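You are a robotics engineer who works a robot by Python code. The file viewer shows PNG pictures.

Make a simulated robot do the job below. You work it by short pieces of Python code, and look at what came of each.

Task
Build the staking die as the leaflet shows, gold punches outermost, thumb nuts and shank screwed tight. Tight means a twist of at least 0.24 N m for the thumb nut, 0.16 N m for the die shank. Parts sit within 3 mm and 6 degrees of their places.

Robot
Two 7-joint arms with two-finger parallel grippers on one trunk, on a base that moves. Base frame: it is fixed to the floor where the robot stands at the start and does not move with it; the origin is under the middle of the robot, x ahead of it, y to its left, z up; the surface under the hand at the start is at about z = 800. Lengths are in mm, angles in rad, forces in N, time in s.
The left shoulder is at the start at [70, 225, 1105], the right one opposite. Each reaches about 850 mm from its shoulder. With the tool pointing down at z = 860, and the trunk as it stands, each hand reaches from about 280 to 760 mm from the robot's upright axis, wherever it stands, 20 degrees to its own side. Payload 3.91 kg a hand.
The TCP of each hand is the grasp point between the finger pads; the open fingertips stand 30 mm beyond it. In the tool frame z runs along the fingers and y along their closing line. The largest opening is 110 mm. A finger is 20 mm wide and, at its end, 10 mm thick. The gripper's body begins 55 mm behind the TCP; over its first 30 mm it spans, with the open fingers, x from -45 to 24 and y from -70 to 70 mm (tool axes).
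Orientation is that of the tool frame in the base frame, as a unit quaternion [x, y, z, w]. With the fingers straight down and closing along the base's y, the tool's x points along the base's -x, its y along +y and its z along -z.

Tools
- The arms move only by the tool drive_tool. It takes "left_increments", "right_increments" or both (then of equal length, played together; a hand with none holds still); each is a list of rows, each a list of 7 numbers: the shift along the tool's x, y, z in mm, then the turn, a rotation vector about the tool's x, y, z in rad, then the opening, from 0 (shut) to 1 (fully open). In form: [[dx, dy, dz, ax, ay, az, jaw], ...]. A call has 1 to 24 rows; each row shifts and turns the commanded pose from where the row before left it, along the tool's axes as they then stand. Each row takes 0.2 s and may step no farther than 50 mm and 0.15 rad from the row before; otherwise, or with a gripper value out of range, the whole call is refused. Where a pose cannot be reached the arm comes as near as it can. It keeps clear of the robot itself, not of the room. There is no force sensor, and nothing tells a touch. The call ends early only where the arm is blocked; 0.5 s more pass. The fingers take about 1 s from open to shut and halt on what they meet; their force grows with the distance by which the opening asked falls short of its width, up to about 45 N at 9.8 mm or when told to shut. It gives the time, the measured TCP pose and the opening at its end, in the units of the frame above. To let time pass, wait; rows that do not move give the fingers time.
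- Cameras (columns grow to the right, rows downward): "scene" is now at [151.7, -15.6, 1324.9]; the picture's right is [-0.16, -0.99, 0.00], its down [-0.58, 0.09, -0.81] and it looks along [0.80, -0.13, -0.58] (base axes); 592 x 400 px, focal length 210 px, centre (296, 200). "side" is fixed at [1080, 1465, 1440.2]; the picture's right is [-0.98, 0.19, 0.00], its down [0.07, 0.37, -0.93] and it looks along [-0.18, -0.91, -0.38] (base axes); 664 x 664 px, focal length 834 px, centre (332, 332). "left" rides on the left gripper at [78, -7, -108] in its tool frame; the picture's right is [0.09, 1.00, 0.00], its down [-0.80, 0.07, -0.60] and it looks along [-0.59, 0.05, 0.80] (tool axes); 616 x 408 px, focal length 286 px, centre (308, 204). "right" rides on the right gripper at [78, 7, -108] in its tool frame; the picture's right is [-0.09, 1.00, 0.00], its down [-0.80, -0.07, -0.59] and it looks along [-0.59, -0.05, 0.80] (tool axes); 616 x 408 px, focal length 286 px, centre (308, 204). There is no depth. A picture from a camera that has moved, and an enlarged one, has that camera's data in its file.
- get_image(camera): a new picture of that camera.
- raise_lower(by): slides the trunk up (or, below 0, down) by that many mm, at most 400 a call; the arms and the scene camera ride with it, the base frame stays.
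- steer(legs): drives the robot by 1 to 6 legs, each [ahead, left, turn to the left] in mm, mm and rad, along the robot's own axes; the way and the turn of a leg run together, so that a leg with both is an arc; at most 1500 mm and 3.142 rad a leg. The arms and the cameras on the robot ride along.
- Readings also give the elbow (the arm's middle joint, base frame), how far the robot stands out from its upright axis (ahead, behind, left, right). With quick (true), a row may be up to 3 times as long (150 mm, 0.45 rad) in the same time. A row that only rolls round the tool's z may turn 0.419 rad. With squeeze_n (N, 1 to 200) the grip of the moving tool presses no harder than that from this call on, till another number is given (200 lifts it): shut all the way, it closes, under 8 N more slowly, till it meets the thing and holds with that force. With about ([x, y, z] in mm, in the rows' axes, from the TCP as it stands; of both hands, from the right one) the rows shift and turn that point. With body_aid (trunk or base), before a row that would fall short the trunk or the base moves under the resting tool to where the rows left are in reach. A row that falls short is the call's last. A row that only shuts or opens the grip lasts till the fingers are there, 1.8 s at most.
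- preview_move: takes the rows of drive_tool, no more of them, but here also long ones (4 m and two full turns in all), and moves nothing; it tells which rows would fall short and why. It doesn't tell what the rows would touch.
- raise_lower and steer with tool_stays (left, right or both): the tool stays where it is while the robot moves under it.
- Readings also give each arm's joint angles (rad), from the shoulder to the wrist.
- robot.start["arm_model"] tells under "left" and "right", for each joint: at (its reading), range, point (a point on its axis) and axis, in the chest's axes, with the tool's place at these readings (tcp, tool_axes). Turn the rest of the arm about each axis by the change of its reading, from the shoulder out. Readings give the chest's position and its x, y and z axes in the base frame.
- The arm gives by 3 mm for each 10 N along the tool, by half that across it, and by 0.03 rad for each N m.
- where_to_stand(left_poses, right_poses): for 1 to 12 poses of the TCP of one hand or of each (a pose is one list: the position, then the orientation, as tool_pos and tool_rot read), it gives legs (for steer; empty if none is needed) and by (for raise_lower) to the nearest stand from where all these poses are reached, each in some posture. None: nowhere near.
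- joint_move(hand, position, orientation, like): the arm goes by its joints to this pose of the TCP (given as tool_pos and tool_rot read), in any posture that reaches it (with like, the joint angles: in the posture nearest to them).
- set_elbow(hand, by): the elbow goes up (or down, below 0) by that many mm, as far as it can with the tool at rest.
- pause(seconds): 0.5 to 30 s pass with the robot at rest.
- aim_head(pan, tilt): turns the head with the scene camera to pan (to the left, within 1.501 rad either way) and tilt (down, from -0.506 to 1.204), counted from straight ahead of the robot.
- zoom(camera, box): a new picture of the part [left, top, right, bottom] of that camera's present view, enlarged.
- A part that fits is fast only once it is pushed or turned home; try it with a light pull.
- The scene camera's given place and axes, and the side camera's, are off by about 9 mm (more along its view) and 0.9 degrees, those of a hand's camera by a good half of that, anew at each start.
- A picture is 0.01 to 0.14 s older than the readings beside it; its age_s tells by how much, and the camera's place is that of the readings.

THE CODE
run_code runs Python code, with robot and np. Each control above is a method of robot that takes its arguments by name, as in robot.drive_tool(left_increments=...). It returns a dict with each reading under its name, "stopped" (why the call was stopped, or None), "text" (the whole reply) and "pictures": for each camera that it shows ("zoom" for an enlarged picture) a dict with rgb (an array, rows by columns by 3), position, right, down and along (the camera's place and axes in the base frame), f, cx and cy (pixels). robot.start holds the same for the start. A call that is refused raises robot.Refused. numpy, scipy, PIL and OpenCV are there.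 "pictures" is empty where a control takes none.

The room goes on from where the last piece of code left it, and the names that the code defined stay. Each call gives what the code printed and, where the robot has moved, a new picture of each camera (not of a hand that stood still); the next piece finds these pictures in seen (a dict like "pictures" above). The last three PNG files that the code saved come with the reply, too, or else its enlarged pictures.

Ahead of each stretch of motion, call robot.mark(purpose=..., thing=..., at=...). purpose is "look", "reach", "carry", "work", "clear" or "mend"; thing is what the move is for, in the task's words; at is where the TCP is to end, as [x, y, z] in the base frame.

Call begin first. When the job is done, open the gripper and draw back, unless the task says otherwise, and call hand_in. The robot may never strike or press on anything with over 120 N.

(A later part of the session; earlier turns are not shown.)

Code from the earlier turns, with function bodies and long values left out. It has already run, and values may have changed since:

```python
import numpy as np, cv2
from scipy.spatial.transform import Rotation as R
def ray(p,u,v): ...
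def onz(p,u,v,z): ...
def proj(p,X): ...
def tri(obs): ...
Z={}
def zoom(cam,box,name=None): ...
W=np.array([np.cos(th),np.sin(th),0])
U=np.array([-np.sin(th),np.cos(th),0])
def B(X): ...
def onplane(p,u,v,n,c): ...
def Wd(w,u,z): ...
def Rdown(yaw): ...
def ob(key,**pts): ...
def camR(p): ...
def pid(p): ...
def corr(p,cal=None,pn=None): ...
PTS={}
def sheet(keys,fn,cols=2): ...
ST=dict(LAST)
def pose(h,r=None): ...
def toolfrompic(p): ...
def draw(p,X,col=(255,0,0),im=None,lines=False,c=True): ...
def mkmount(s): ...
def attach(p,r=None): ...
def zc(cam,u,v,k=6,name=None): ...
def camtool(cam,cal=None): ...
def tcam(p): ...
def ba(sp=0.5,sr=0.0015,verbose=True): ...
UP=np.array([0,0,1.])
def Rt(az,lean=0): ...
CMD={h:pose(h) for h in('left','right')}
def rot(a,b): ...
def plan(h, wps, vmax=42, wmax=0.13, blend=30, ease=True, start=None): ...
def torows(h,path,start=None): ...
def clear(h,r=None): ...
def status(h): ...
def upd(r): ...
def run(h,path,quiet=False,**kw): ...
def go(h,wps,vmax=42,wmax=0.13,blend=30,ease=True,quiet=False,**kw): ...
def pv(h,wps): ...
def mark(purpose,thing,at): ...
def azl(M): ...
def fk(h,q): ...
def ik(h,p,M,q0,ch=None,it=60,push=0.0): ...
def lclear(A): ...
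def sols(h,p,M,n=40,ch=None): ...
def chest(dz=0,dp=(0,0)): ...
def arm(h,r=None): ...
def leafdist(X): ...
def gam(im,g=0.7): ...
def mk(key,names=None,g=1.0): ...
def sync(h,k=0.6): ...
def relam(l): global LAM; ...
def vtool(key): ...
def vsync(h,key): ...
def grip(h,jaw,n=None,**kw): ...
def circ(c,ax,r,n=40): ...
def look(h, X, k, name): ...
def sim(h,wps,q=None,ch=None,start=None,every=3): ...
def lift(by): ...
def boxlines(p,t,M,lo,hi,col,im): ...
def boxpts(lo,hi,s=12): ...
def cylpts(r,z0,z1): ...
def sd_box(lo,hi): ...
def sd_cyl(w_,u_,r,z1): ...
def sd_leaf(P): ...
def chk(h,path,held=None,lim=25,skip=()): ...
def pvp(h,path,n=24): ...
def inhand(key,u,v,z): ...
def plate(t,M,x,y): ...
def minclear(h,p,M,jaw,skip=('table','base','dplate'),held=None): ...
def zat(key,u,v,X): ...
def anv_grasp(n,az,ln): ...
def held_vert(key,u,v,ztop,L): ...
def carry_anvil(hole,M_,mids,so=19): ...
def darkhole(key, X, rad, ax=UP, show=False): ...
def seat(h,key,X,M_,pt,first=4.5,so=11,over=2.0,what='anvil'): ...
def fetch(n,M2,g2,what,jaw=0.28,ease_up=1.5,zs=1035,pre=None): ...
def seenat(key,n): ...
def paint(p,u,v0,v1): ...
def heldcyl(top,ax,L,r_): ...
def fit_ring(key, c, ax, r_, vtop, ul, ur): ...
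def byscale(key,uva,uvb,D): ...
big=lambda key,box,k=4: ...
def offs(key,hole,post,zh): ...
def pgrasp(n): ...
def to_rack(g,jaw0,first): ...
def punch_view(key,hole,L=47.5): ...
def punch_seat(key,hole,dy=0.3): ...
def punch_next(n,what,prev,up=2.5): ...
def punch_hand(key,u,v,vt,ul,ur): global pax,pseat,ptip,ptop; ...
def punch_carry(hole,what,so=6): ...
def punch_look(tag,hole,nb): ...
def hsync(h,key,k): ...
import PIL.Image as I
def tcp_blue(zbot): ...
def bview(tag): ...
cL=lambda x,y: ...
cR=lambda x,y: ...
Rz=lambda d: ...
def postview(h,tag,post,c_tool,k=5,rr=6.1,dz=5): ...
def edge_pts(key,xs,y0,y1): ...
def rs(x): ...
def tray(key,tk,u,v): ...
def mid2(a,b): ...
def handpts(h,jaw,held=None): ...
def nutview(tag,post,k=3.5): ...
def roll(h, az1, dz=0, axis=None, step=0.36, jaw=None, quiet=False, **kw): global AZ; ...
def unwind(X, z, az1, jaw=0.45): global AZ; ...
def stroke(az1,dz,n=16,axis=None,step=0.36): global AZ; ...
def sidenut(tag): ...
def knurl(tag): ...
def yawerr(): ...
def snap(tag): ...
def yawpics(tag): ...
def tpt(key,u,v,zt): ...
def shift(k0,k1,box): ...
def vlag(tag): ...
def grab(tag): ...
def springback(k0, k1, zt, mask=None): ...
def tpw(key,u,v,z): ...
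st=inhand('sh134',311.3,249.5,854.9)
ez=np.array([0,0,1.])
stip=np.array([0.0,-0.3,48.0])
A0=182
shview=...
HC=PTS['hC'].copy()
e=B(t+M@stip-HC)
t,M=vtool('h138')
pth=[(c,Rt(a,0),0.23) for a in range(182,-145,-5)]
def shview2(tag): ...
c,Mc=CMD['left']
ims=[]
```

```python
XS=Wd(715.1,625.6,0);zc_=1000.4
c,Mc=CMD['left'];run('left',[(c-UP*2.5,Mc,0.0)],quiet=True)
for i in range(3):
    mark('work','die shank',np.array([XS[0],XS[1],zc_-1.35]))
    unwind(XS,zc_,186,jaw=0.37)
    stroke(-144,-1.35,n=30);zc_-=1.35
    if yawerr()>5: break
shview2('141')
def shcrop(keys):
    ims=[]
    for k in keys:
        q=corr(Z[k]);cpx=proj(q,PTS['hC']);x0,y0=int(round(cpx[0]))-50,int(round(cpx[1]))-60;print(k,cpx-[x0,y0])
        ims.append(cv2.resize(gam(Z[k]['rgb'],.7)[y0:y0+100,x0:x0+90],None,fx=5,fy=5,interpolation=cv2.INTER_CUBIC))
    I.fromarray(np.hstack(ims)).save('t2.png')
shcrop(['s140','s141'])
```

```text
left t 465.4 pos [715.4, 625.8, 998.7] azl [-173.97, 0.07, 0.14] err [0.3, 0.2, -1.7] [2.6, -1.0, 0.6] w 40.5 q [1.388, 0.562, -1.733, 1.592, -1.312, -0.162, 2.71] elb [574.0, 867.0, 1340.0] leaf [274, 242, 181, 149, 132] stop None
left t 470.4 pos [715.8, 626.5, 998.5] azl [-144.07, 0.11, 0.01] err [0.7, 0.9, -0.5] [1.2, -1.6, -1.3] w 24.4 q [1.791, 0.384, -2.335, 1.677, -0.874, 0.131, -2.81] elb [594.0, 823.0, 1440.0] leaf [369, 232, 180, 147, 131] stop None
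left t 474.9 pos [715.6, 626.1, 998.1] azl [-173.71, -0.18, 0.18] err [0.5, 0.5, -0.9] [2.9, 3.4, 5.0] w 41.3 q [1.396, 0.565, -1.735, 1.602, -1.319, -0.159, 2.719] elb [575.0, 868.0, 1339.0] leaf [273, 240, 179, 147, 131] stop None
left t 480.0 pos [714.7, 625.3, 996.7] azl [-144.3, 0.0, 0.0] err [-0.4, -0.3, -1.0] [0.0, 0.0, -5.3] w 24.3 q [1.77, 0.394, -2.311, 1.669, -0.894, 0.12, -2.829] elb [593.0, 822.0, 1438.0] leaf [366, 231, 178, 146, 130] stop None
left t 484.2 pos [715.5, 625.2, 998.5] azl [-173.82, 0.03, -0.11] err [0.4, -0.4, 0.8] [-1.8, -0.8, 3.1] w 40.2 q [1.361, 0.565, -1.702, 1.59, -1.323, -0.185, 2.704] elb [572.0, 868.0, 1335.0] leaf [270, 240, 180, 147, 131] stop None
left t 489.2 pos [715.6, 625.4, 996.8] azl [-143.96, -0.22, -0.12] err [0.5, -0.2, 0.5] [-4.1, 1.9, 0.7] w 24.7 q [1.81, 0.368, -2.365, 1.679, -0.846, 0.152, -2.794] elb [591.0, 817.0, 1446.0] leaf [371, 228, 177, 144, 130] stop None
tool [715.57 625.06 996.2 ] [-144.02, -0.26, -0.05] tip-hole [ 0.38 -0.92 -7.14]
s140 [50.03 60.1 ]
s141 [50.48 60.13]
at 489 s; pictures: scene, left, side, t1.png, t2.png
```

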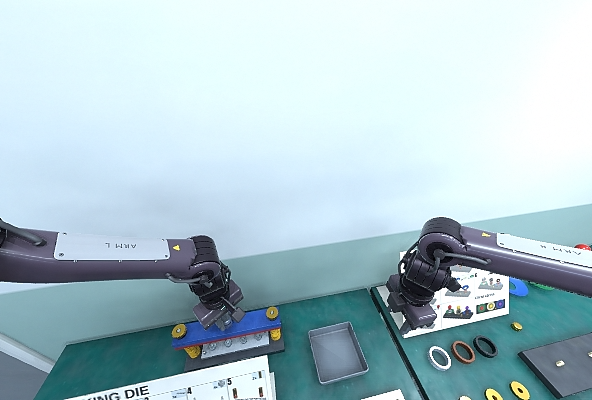

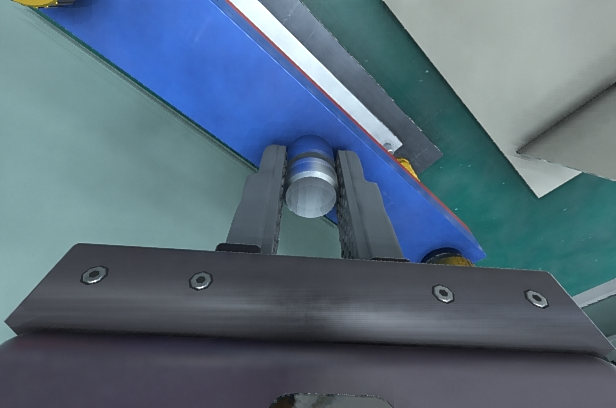

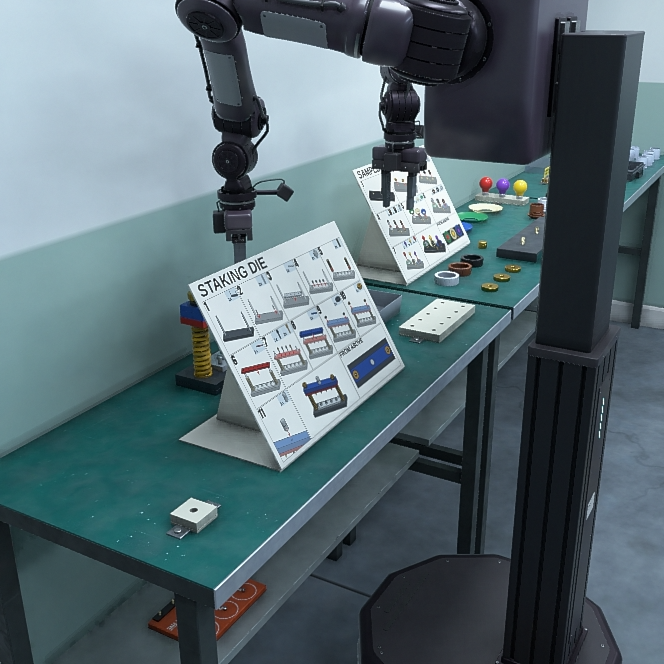

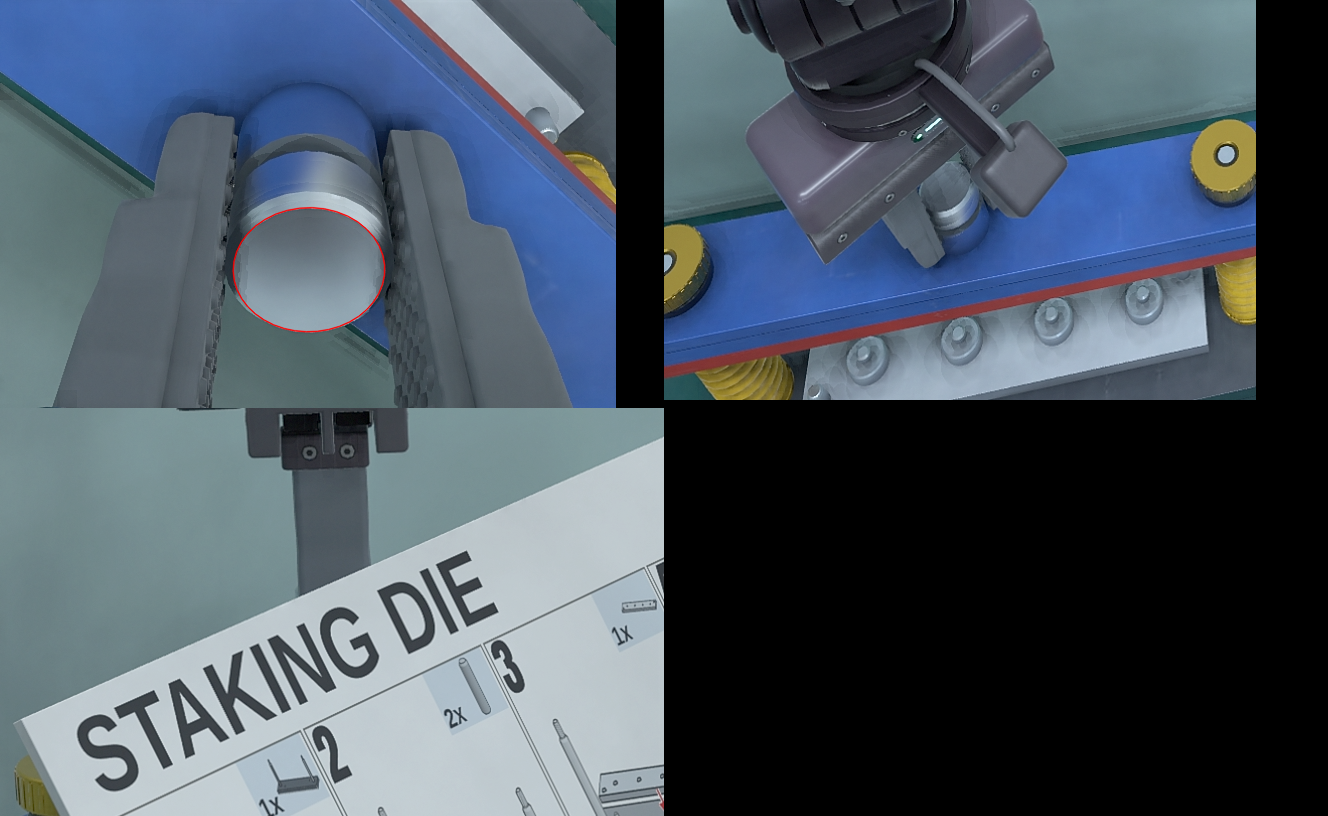

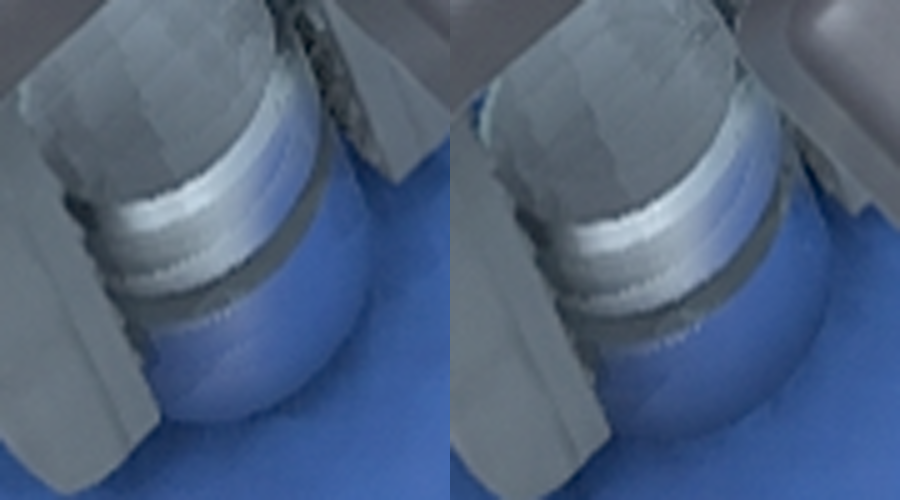

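```python
mark('work','die shank',np.array([XS[0],XS[1],zc_-1.2]))
unwind(XS,zc_,186,jaw=0.37)
def facets(tag):
    t,M=pose('left');look('left',t+M@np.array([6,0,4.]),6,'f'+tag)
    return B(R.from_matrix(vtool('f'+tag)[1]@CMD['left'][1].T).as_rotvec())[2]*1000
stroke(66,-0.5,n=45,step=0.33)
log=[(66,yawerr(),facets('142_66'),ST['left_gripper_width'],pose('left')[0][2])];keys=['f142_66']
for a in (6,-44,-94,-144):
    roll('left',a,dz=-0.21,step=0.3,quiet=True)
    log.append((a,yawerr(),facets('142_%d'%a),ST['left_gripper_width'],pose('left')[0][2]));keys.append('f142_%d'%a)
    if log[-1][2]>log[0][2]+12: break
print(np.round(log,1));status('left')
sheet([gam(Z[k]['rgb'],.8) for k in keys],'t3.png')
shview2('143');shcrop(['s141','s143'])
```

```text
left t 493.5 pos [715.8, 625.7, 995.3] azl [-173.82, 0.11, 0.03] err [0.7, 0.1, -1.0] [0.8, -1.8, 3.1] w 40.5 q [1.37, 0.565, -1.721, 1.592, -1.312, -0.182, 2.709] elb [570.0, 865.0, 1338.0] leaf [270, 237, 176, 144, 130] stop None
left t 496.3 pos [715.2, 626.2, 995.3] azl [66.27, 0.14, 0.09] err [0.1, 0.6, -0.5] [-2.8, -0.4, 4.7] w 24.4 q [1.583, 0.511, -2.032, 1.634, -1.11, -0.019, 0.714] elb [583.0, 853.0, 1387.0] leaf [321, 234, 175, 144, 130] stop None
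[[  66.     4.7    5.    24.4  995.3]
 [   6.    15.2   14.1   24.4  995.5]
 [ -44.    15.3   14.7   24.4  995.7]
 [ -94.    14.7   13.5   24.3  994.9]
 [-144.    16.7   15.5   24.3  994.5]]
left t 501.2 pos [715.3, 626.3, 994.5] azl [-143.04, 0.11, 0.12] err [0.2, 0.7, -0.5] [2.8, -0.3, 16.7] w 24.3 q [1.794, 0.375, -2.346, 1.672, -0.866, 0.138, -2.793] elb [595.0, 821.0, 1440.0] leaf [368, 229, 178, 146, 131] stop None
tool [715.48 626.36 994.62] [-143.11, 0.14, 0.08] tip-hole [ 0.5   0.66 -8.73]
s141 [50.48 60.13]
s143 [49.64 60.41]
at 501 s; pictures: scene, side, t3.png, t1.png, t2.png
```

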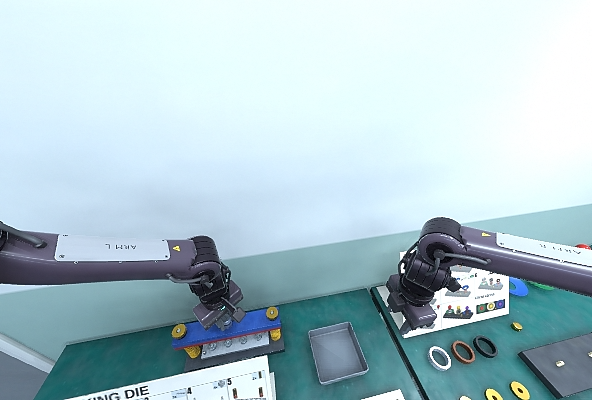

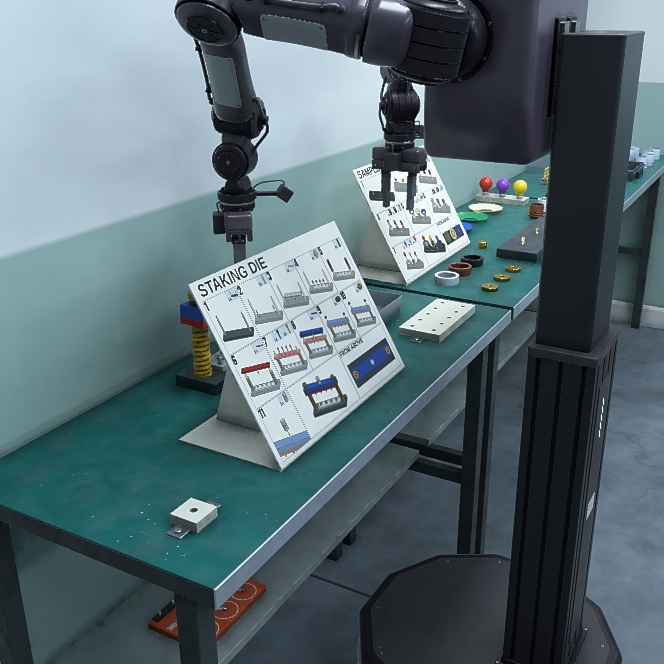

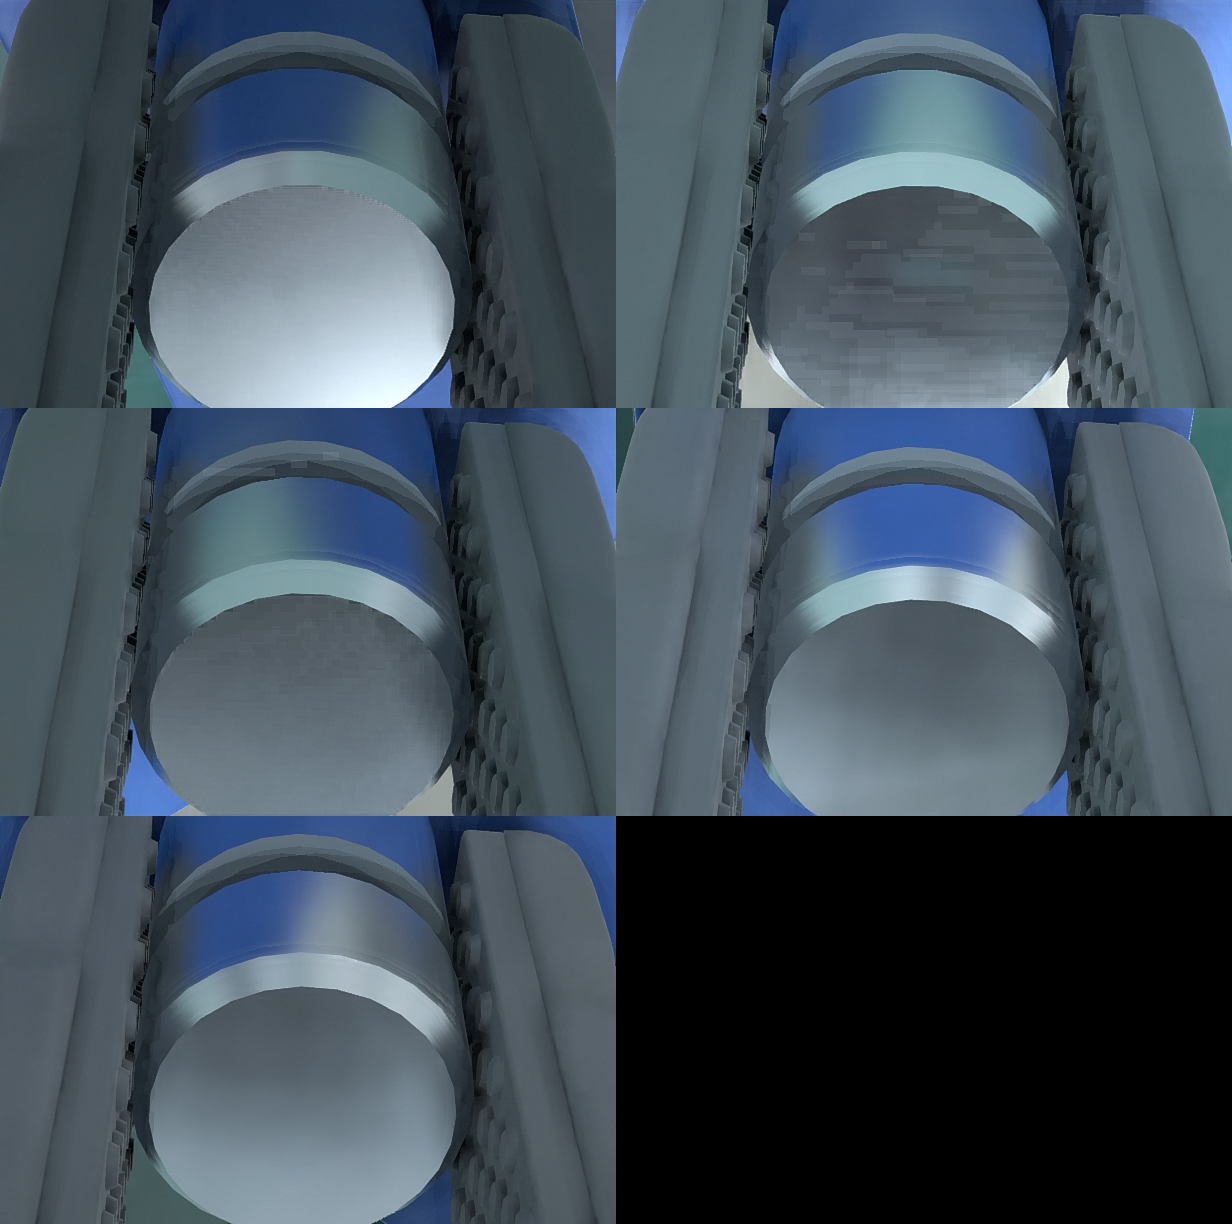

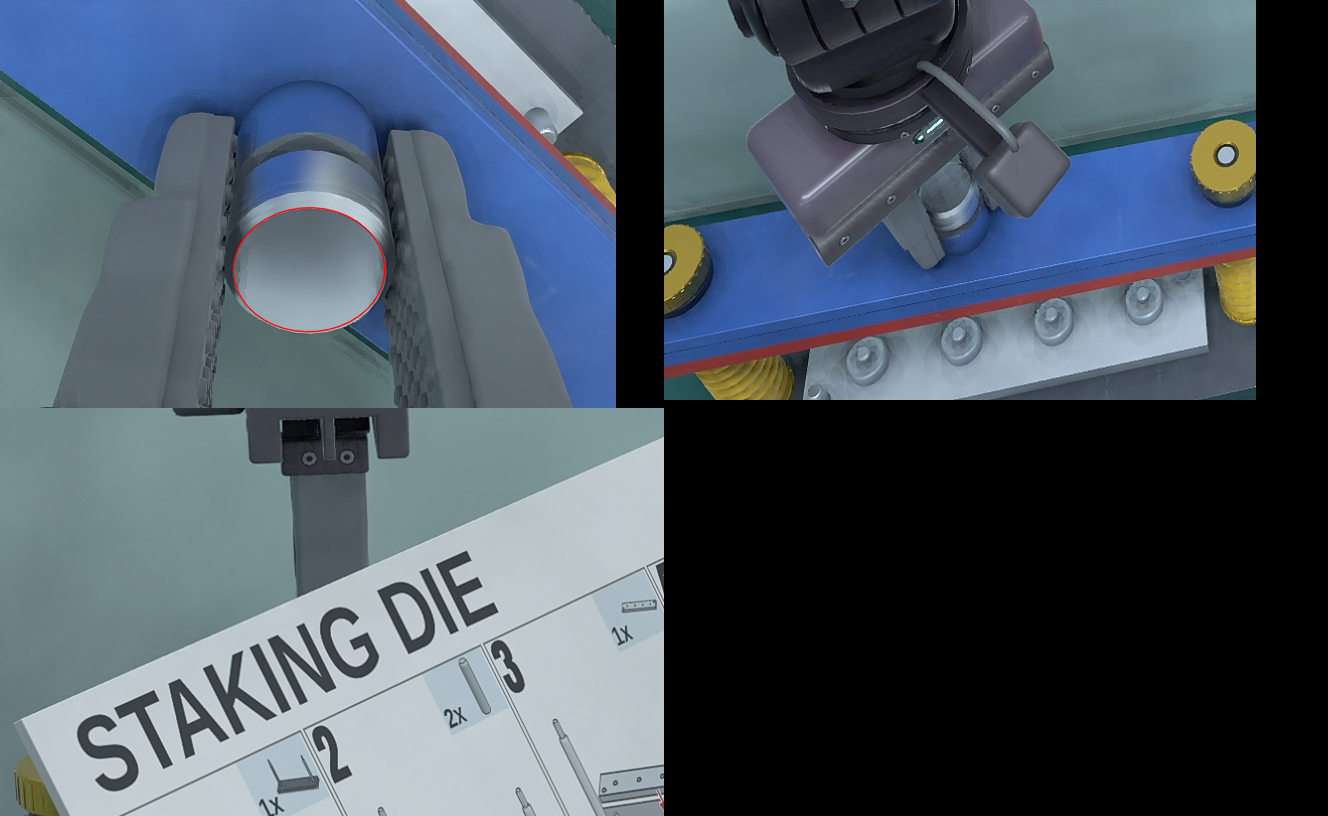

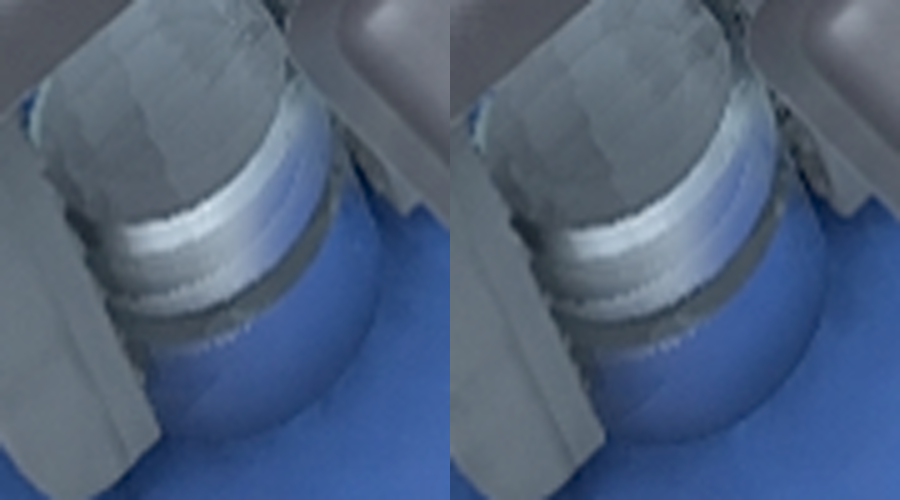

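```python
y0=yawerr();v0=azl(vtool('h143')[1])
end=Wd(695,770,1140)
mark('clear','die shank',end)
grip('left',0.5)
look('left',PTS['hC'],3,'h144');print('lag',y0,'->',yawerr(),v0,azl(vtool('h144')[1]))
c,Mc=CMD['left']
wps=[(c+UP*20,Mc,0.5),(c+UP*75,Mc,0.5),(end,Mc,0.5)]
path=plan('left',wps,blend=16,vmax=34);b=chk('left',path,lim=30)
if pvp('left',path): run('left',path)
zc('scene',226,330,5,'s145');zc('side',205,335,6,'d145')
sheet([Z['s145']['rgb'],Z['d145']['rgb']],'t1.png')
```

```text
left t 502.1 pos [715.3, 624.7, 993.0] azl [-144.19, 0.11, 0.12] err [0.2, -0.9, -2.0] [2.8, -0.3, -3.3] w 55.4 q [1.794, 0.372, -2.349, 1.676, -0.862, 0.136, -2.805] elb [592.0, 815.0, 1439.0] leaf [368, 228, 176, 144, 131] stop None
lag 16.71687820413572 -> -3.267639469658143 [-143.11, 0.14, 0.08] [-144.23, 0.13, 0.12]
near: {'fing-blue': (27.6, 0)} rows 8
left hand would fall short: row 8 (row 8: joint 3, 7 at its end (1 is at the shoulder); short by 19.0 mm and 0.0 rad; another posture of the arm reaches the last pose; with body_aid the robot looks for a place from which the rows are in reach)
at 502 s; pictures: scene, left, side, t1.png
```

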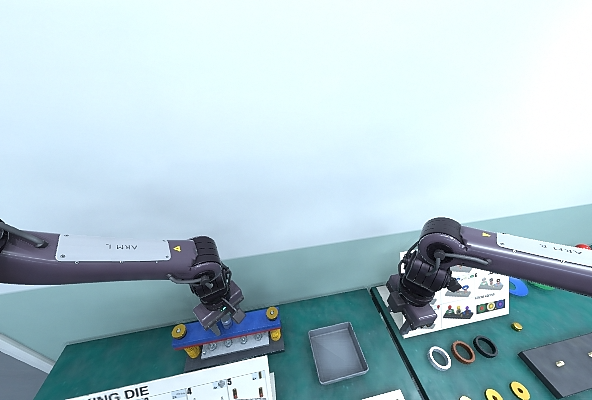

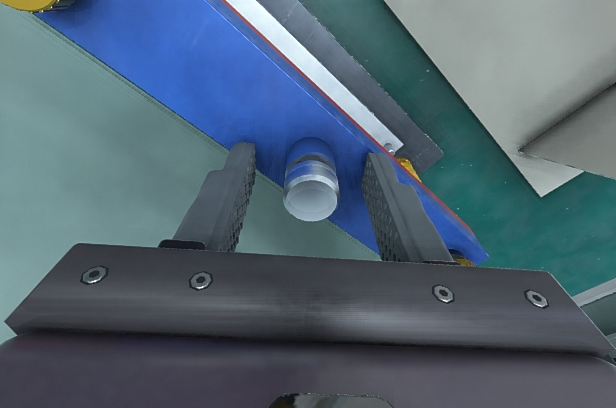

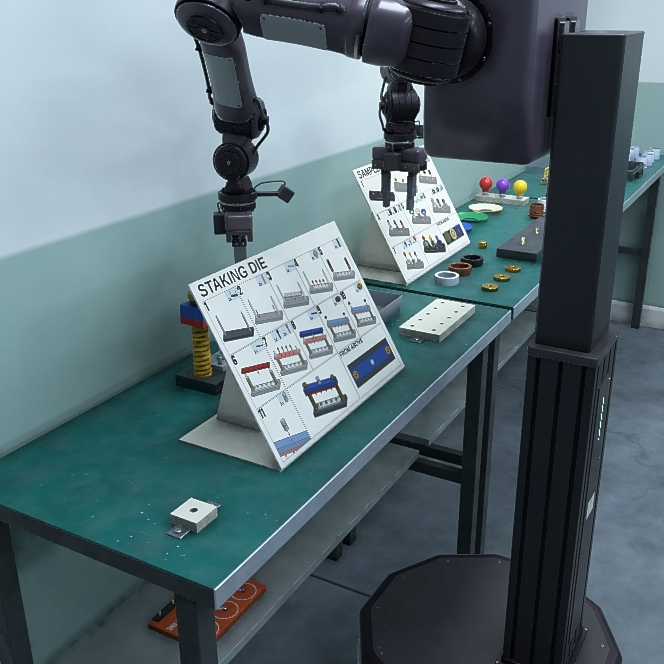

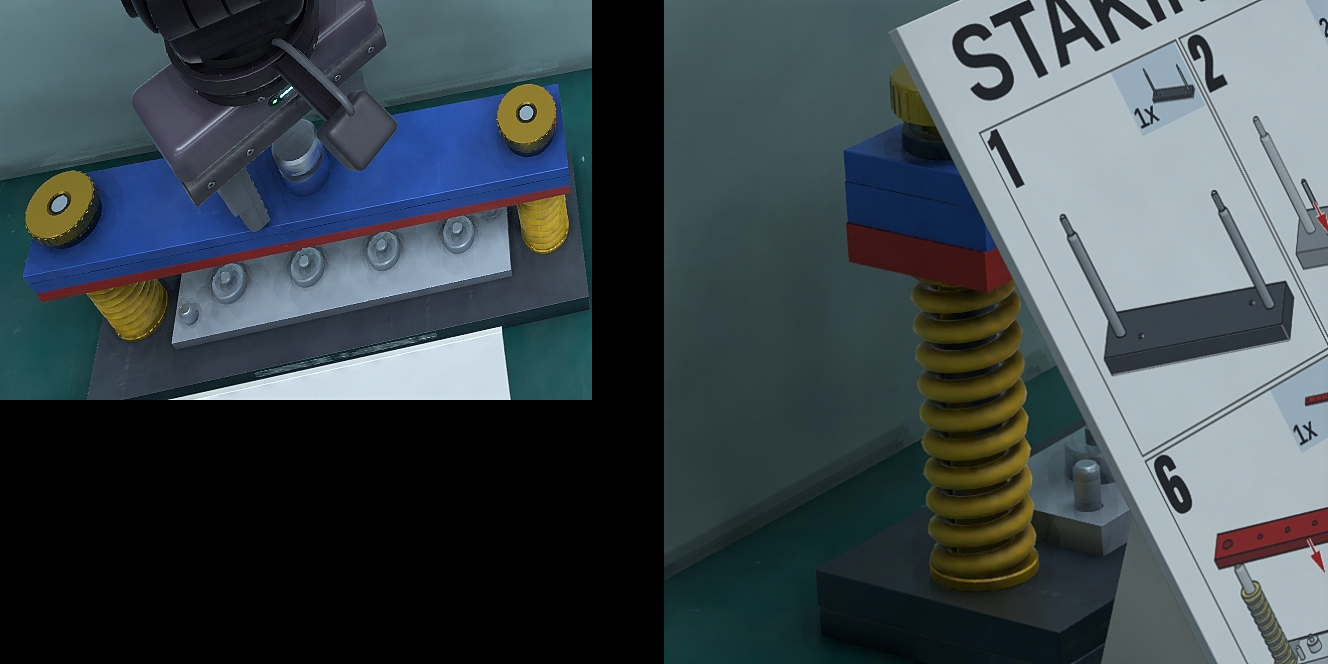

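```python
c,Mc=CMD['left'];end=Wd(697,760,1125)
wps=[(c+UP*20,Mc,0.5),(c+UP*72,Rt(-132,0),0.5),(end,Rt(-100,0),0.5)]
path=plan('left',wps,blend=16,vmax=34);b=chk('left',path,lim=30)
if pvp('left',path):
    mark('clear','die shank',end);run('left',path)
zc('scene',226,330,5,'s146');zc('side',225,310,4,'d146');zc('scene',228,322,6,'s146b')
sheet([Z['s146']['rgb'],Z['s146b']['rgb'],Z['d146']['rgb']],'t1.png')
```

```text
near: {'fing-blue': (26.4, 0)} rows 8
every row is in reach
left t 504.7 pos [696.1, 759.7, 1124.0] azl [-100.15, -0.15, -0.07] err [-0.9, -0.3, -1.0] [-2.7, -0.8, -2.7] w 55.4 q [2.107, 0.906, -2.244, 1.93, -1.234, 0.216, -2.356] elb [492.0, 949.0, 1477.0] leaf [406, 337, 273, 224, 127] stop None
at 505 s; pictures: scene, left, side, t1.png
```

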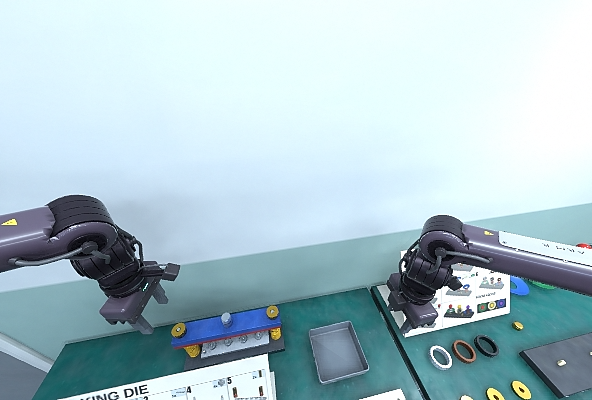

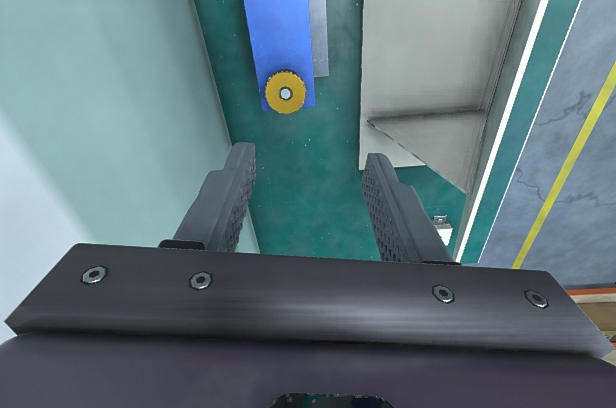

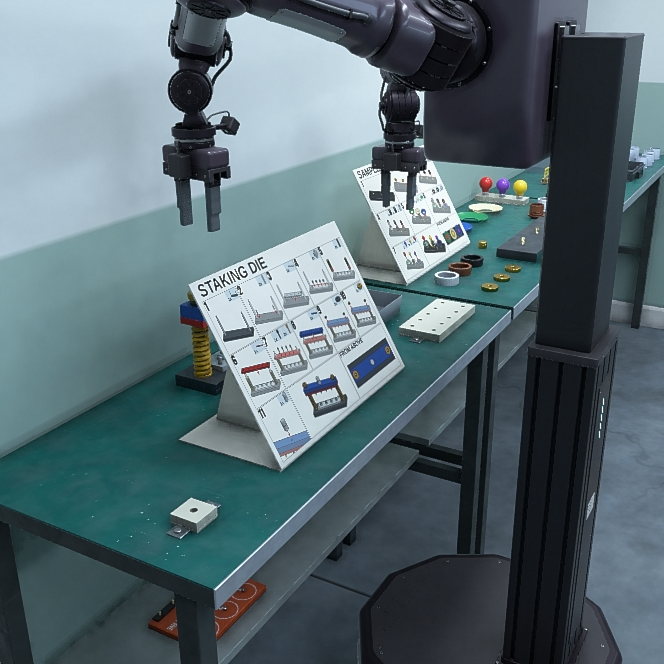

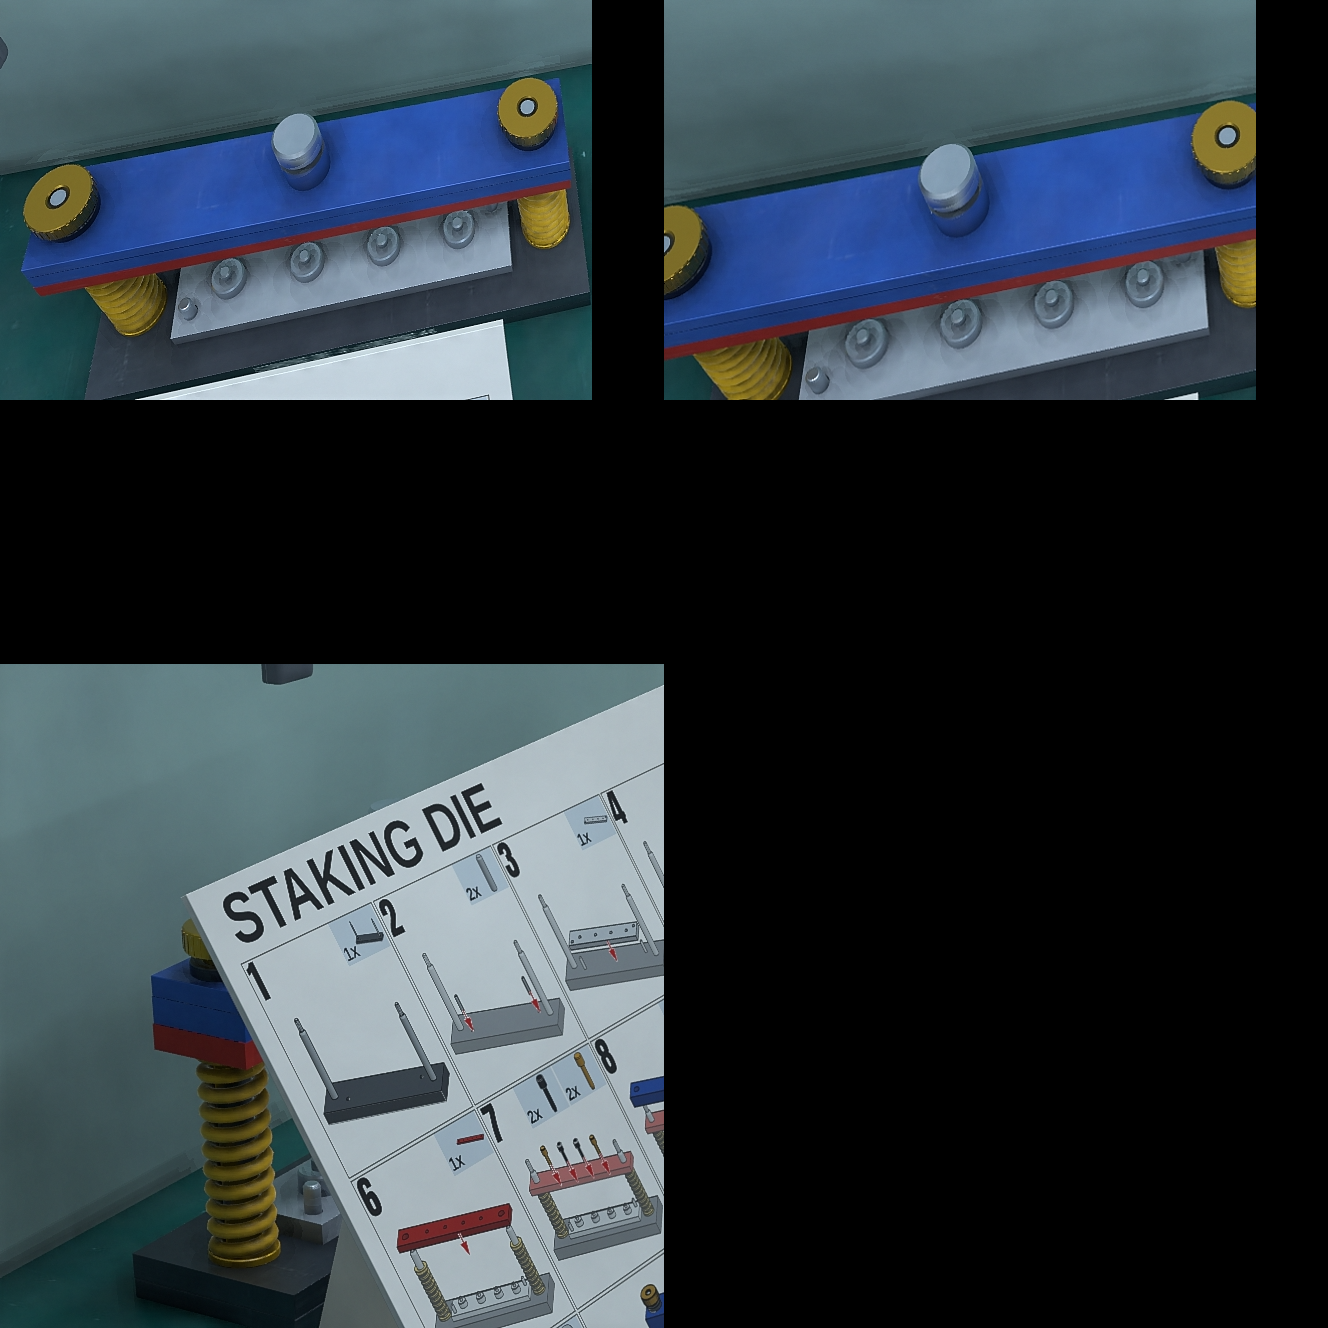

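```python
print('shank top z',zat('s146b',284.7,171.7,PTS['hC']),'seated would be',PTS['hC'][2]+39.4)
print('shank top by side',zat('d146',385,800-664+3,PTS['hC']))
print('posts now',B(onz(corr(Z['s146']),58,197.7,976.6)),B(onz(corr(Z['s146']),527.5,106.5,976.6)),'before',B(PTS['topL']),B(PTS['topR']))
print(ST['left_gripper_width'],ST['right_gripper_width'])
```

```text
shank top z 991.2837910338434 seated would be 994.7423617252015
shank top by side 997.0383607045019
posts now [715.04 754.29 976.6 ] [714.46 497.94 976.6 ] before [715.65 753.83 976.58] [714.62 497.97 976.42]
55.4 45.9
at 505 s; pictures: none, as the robot has not moved
```

Request:
hand_in()

```text
Handed in.
```

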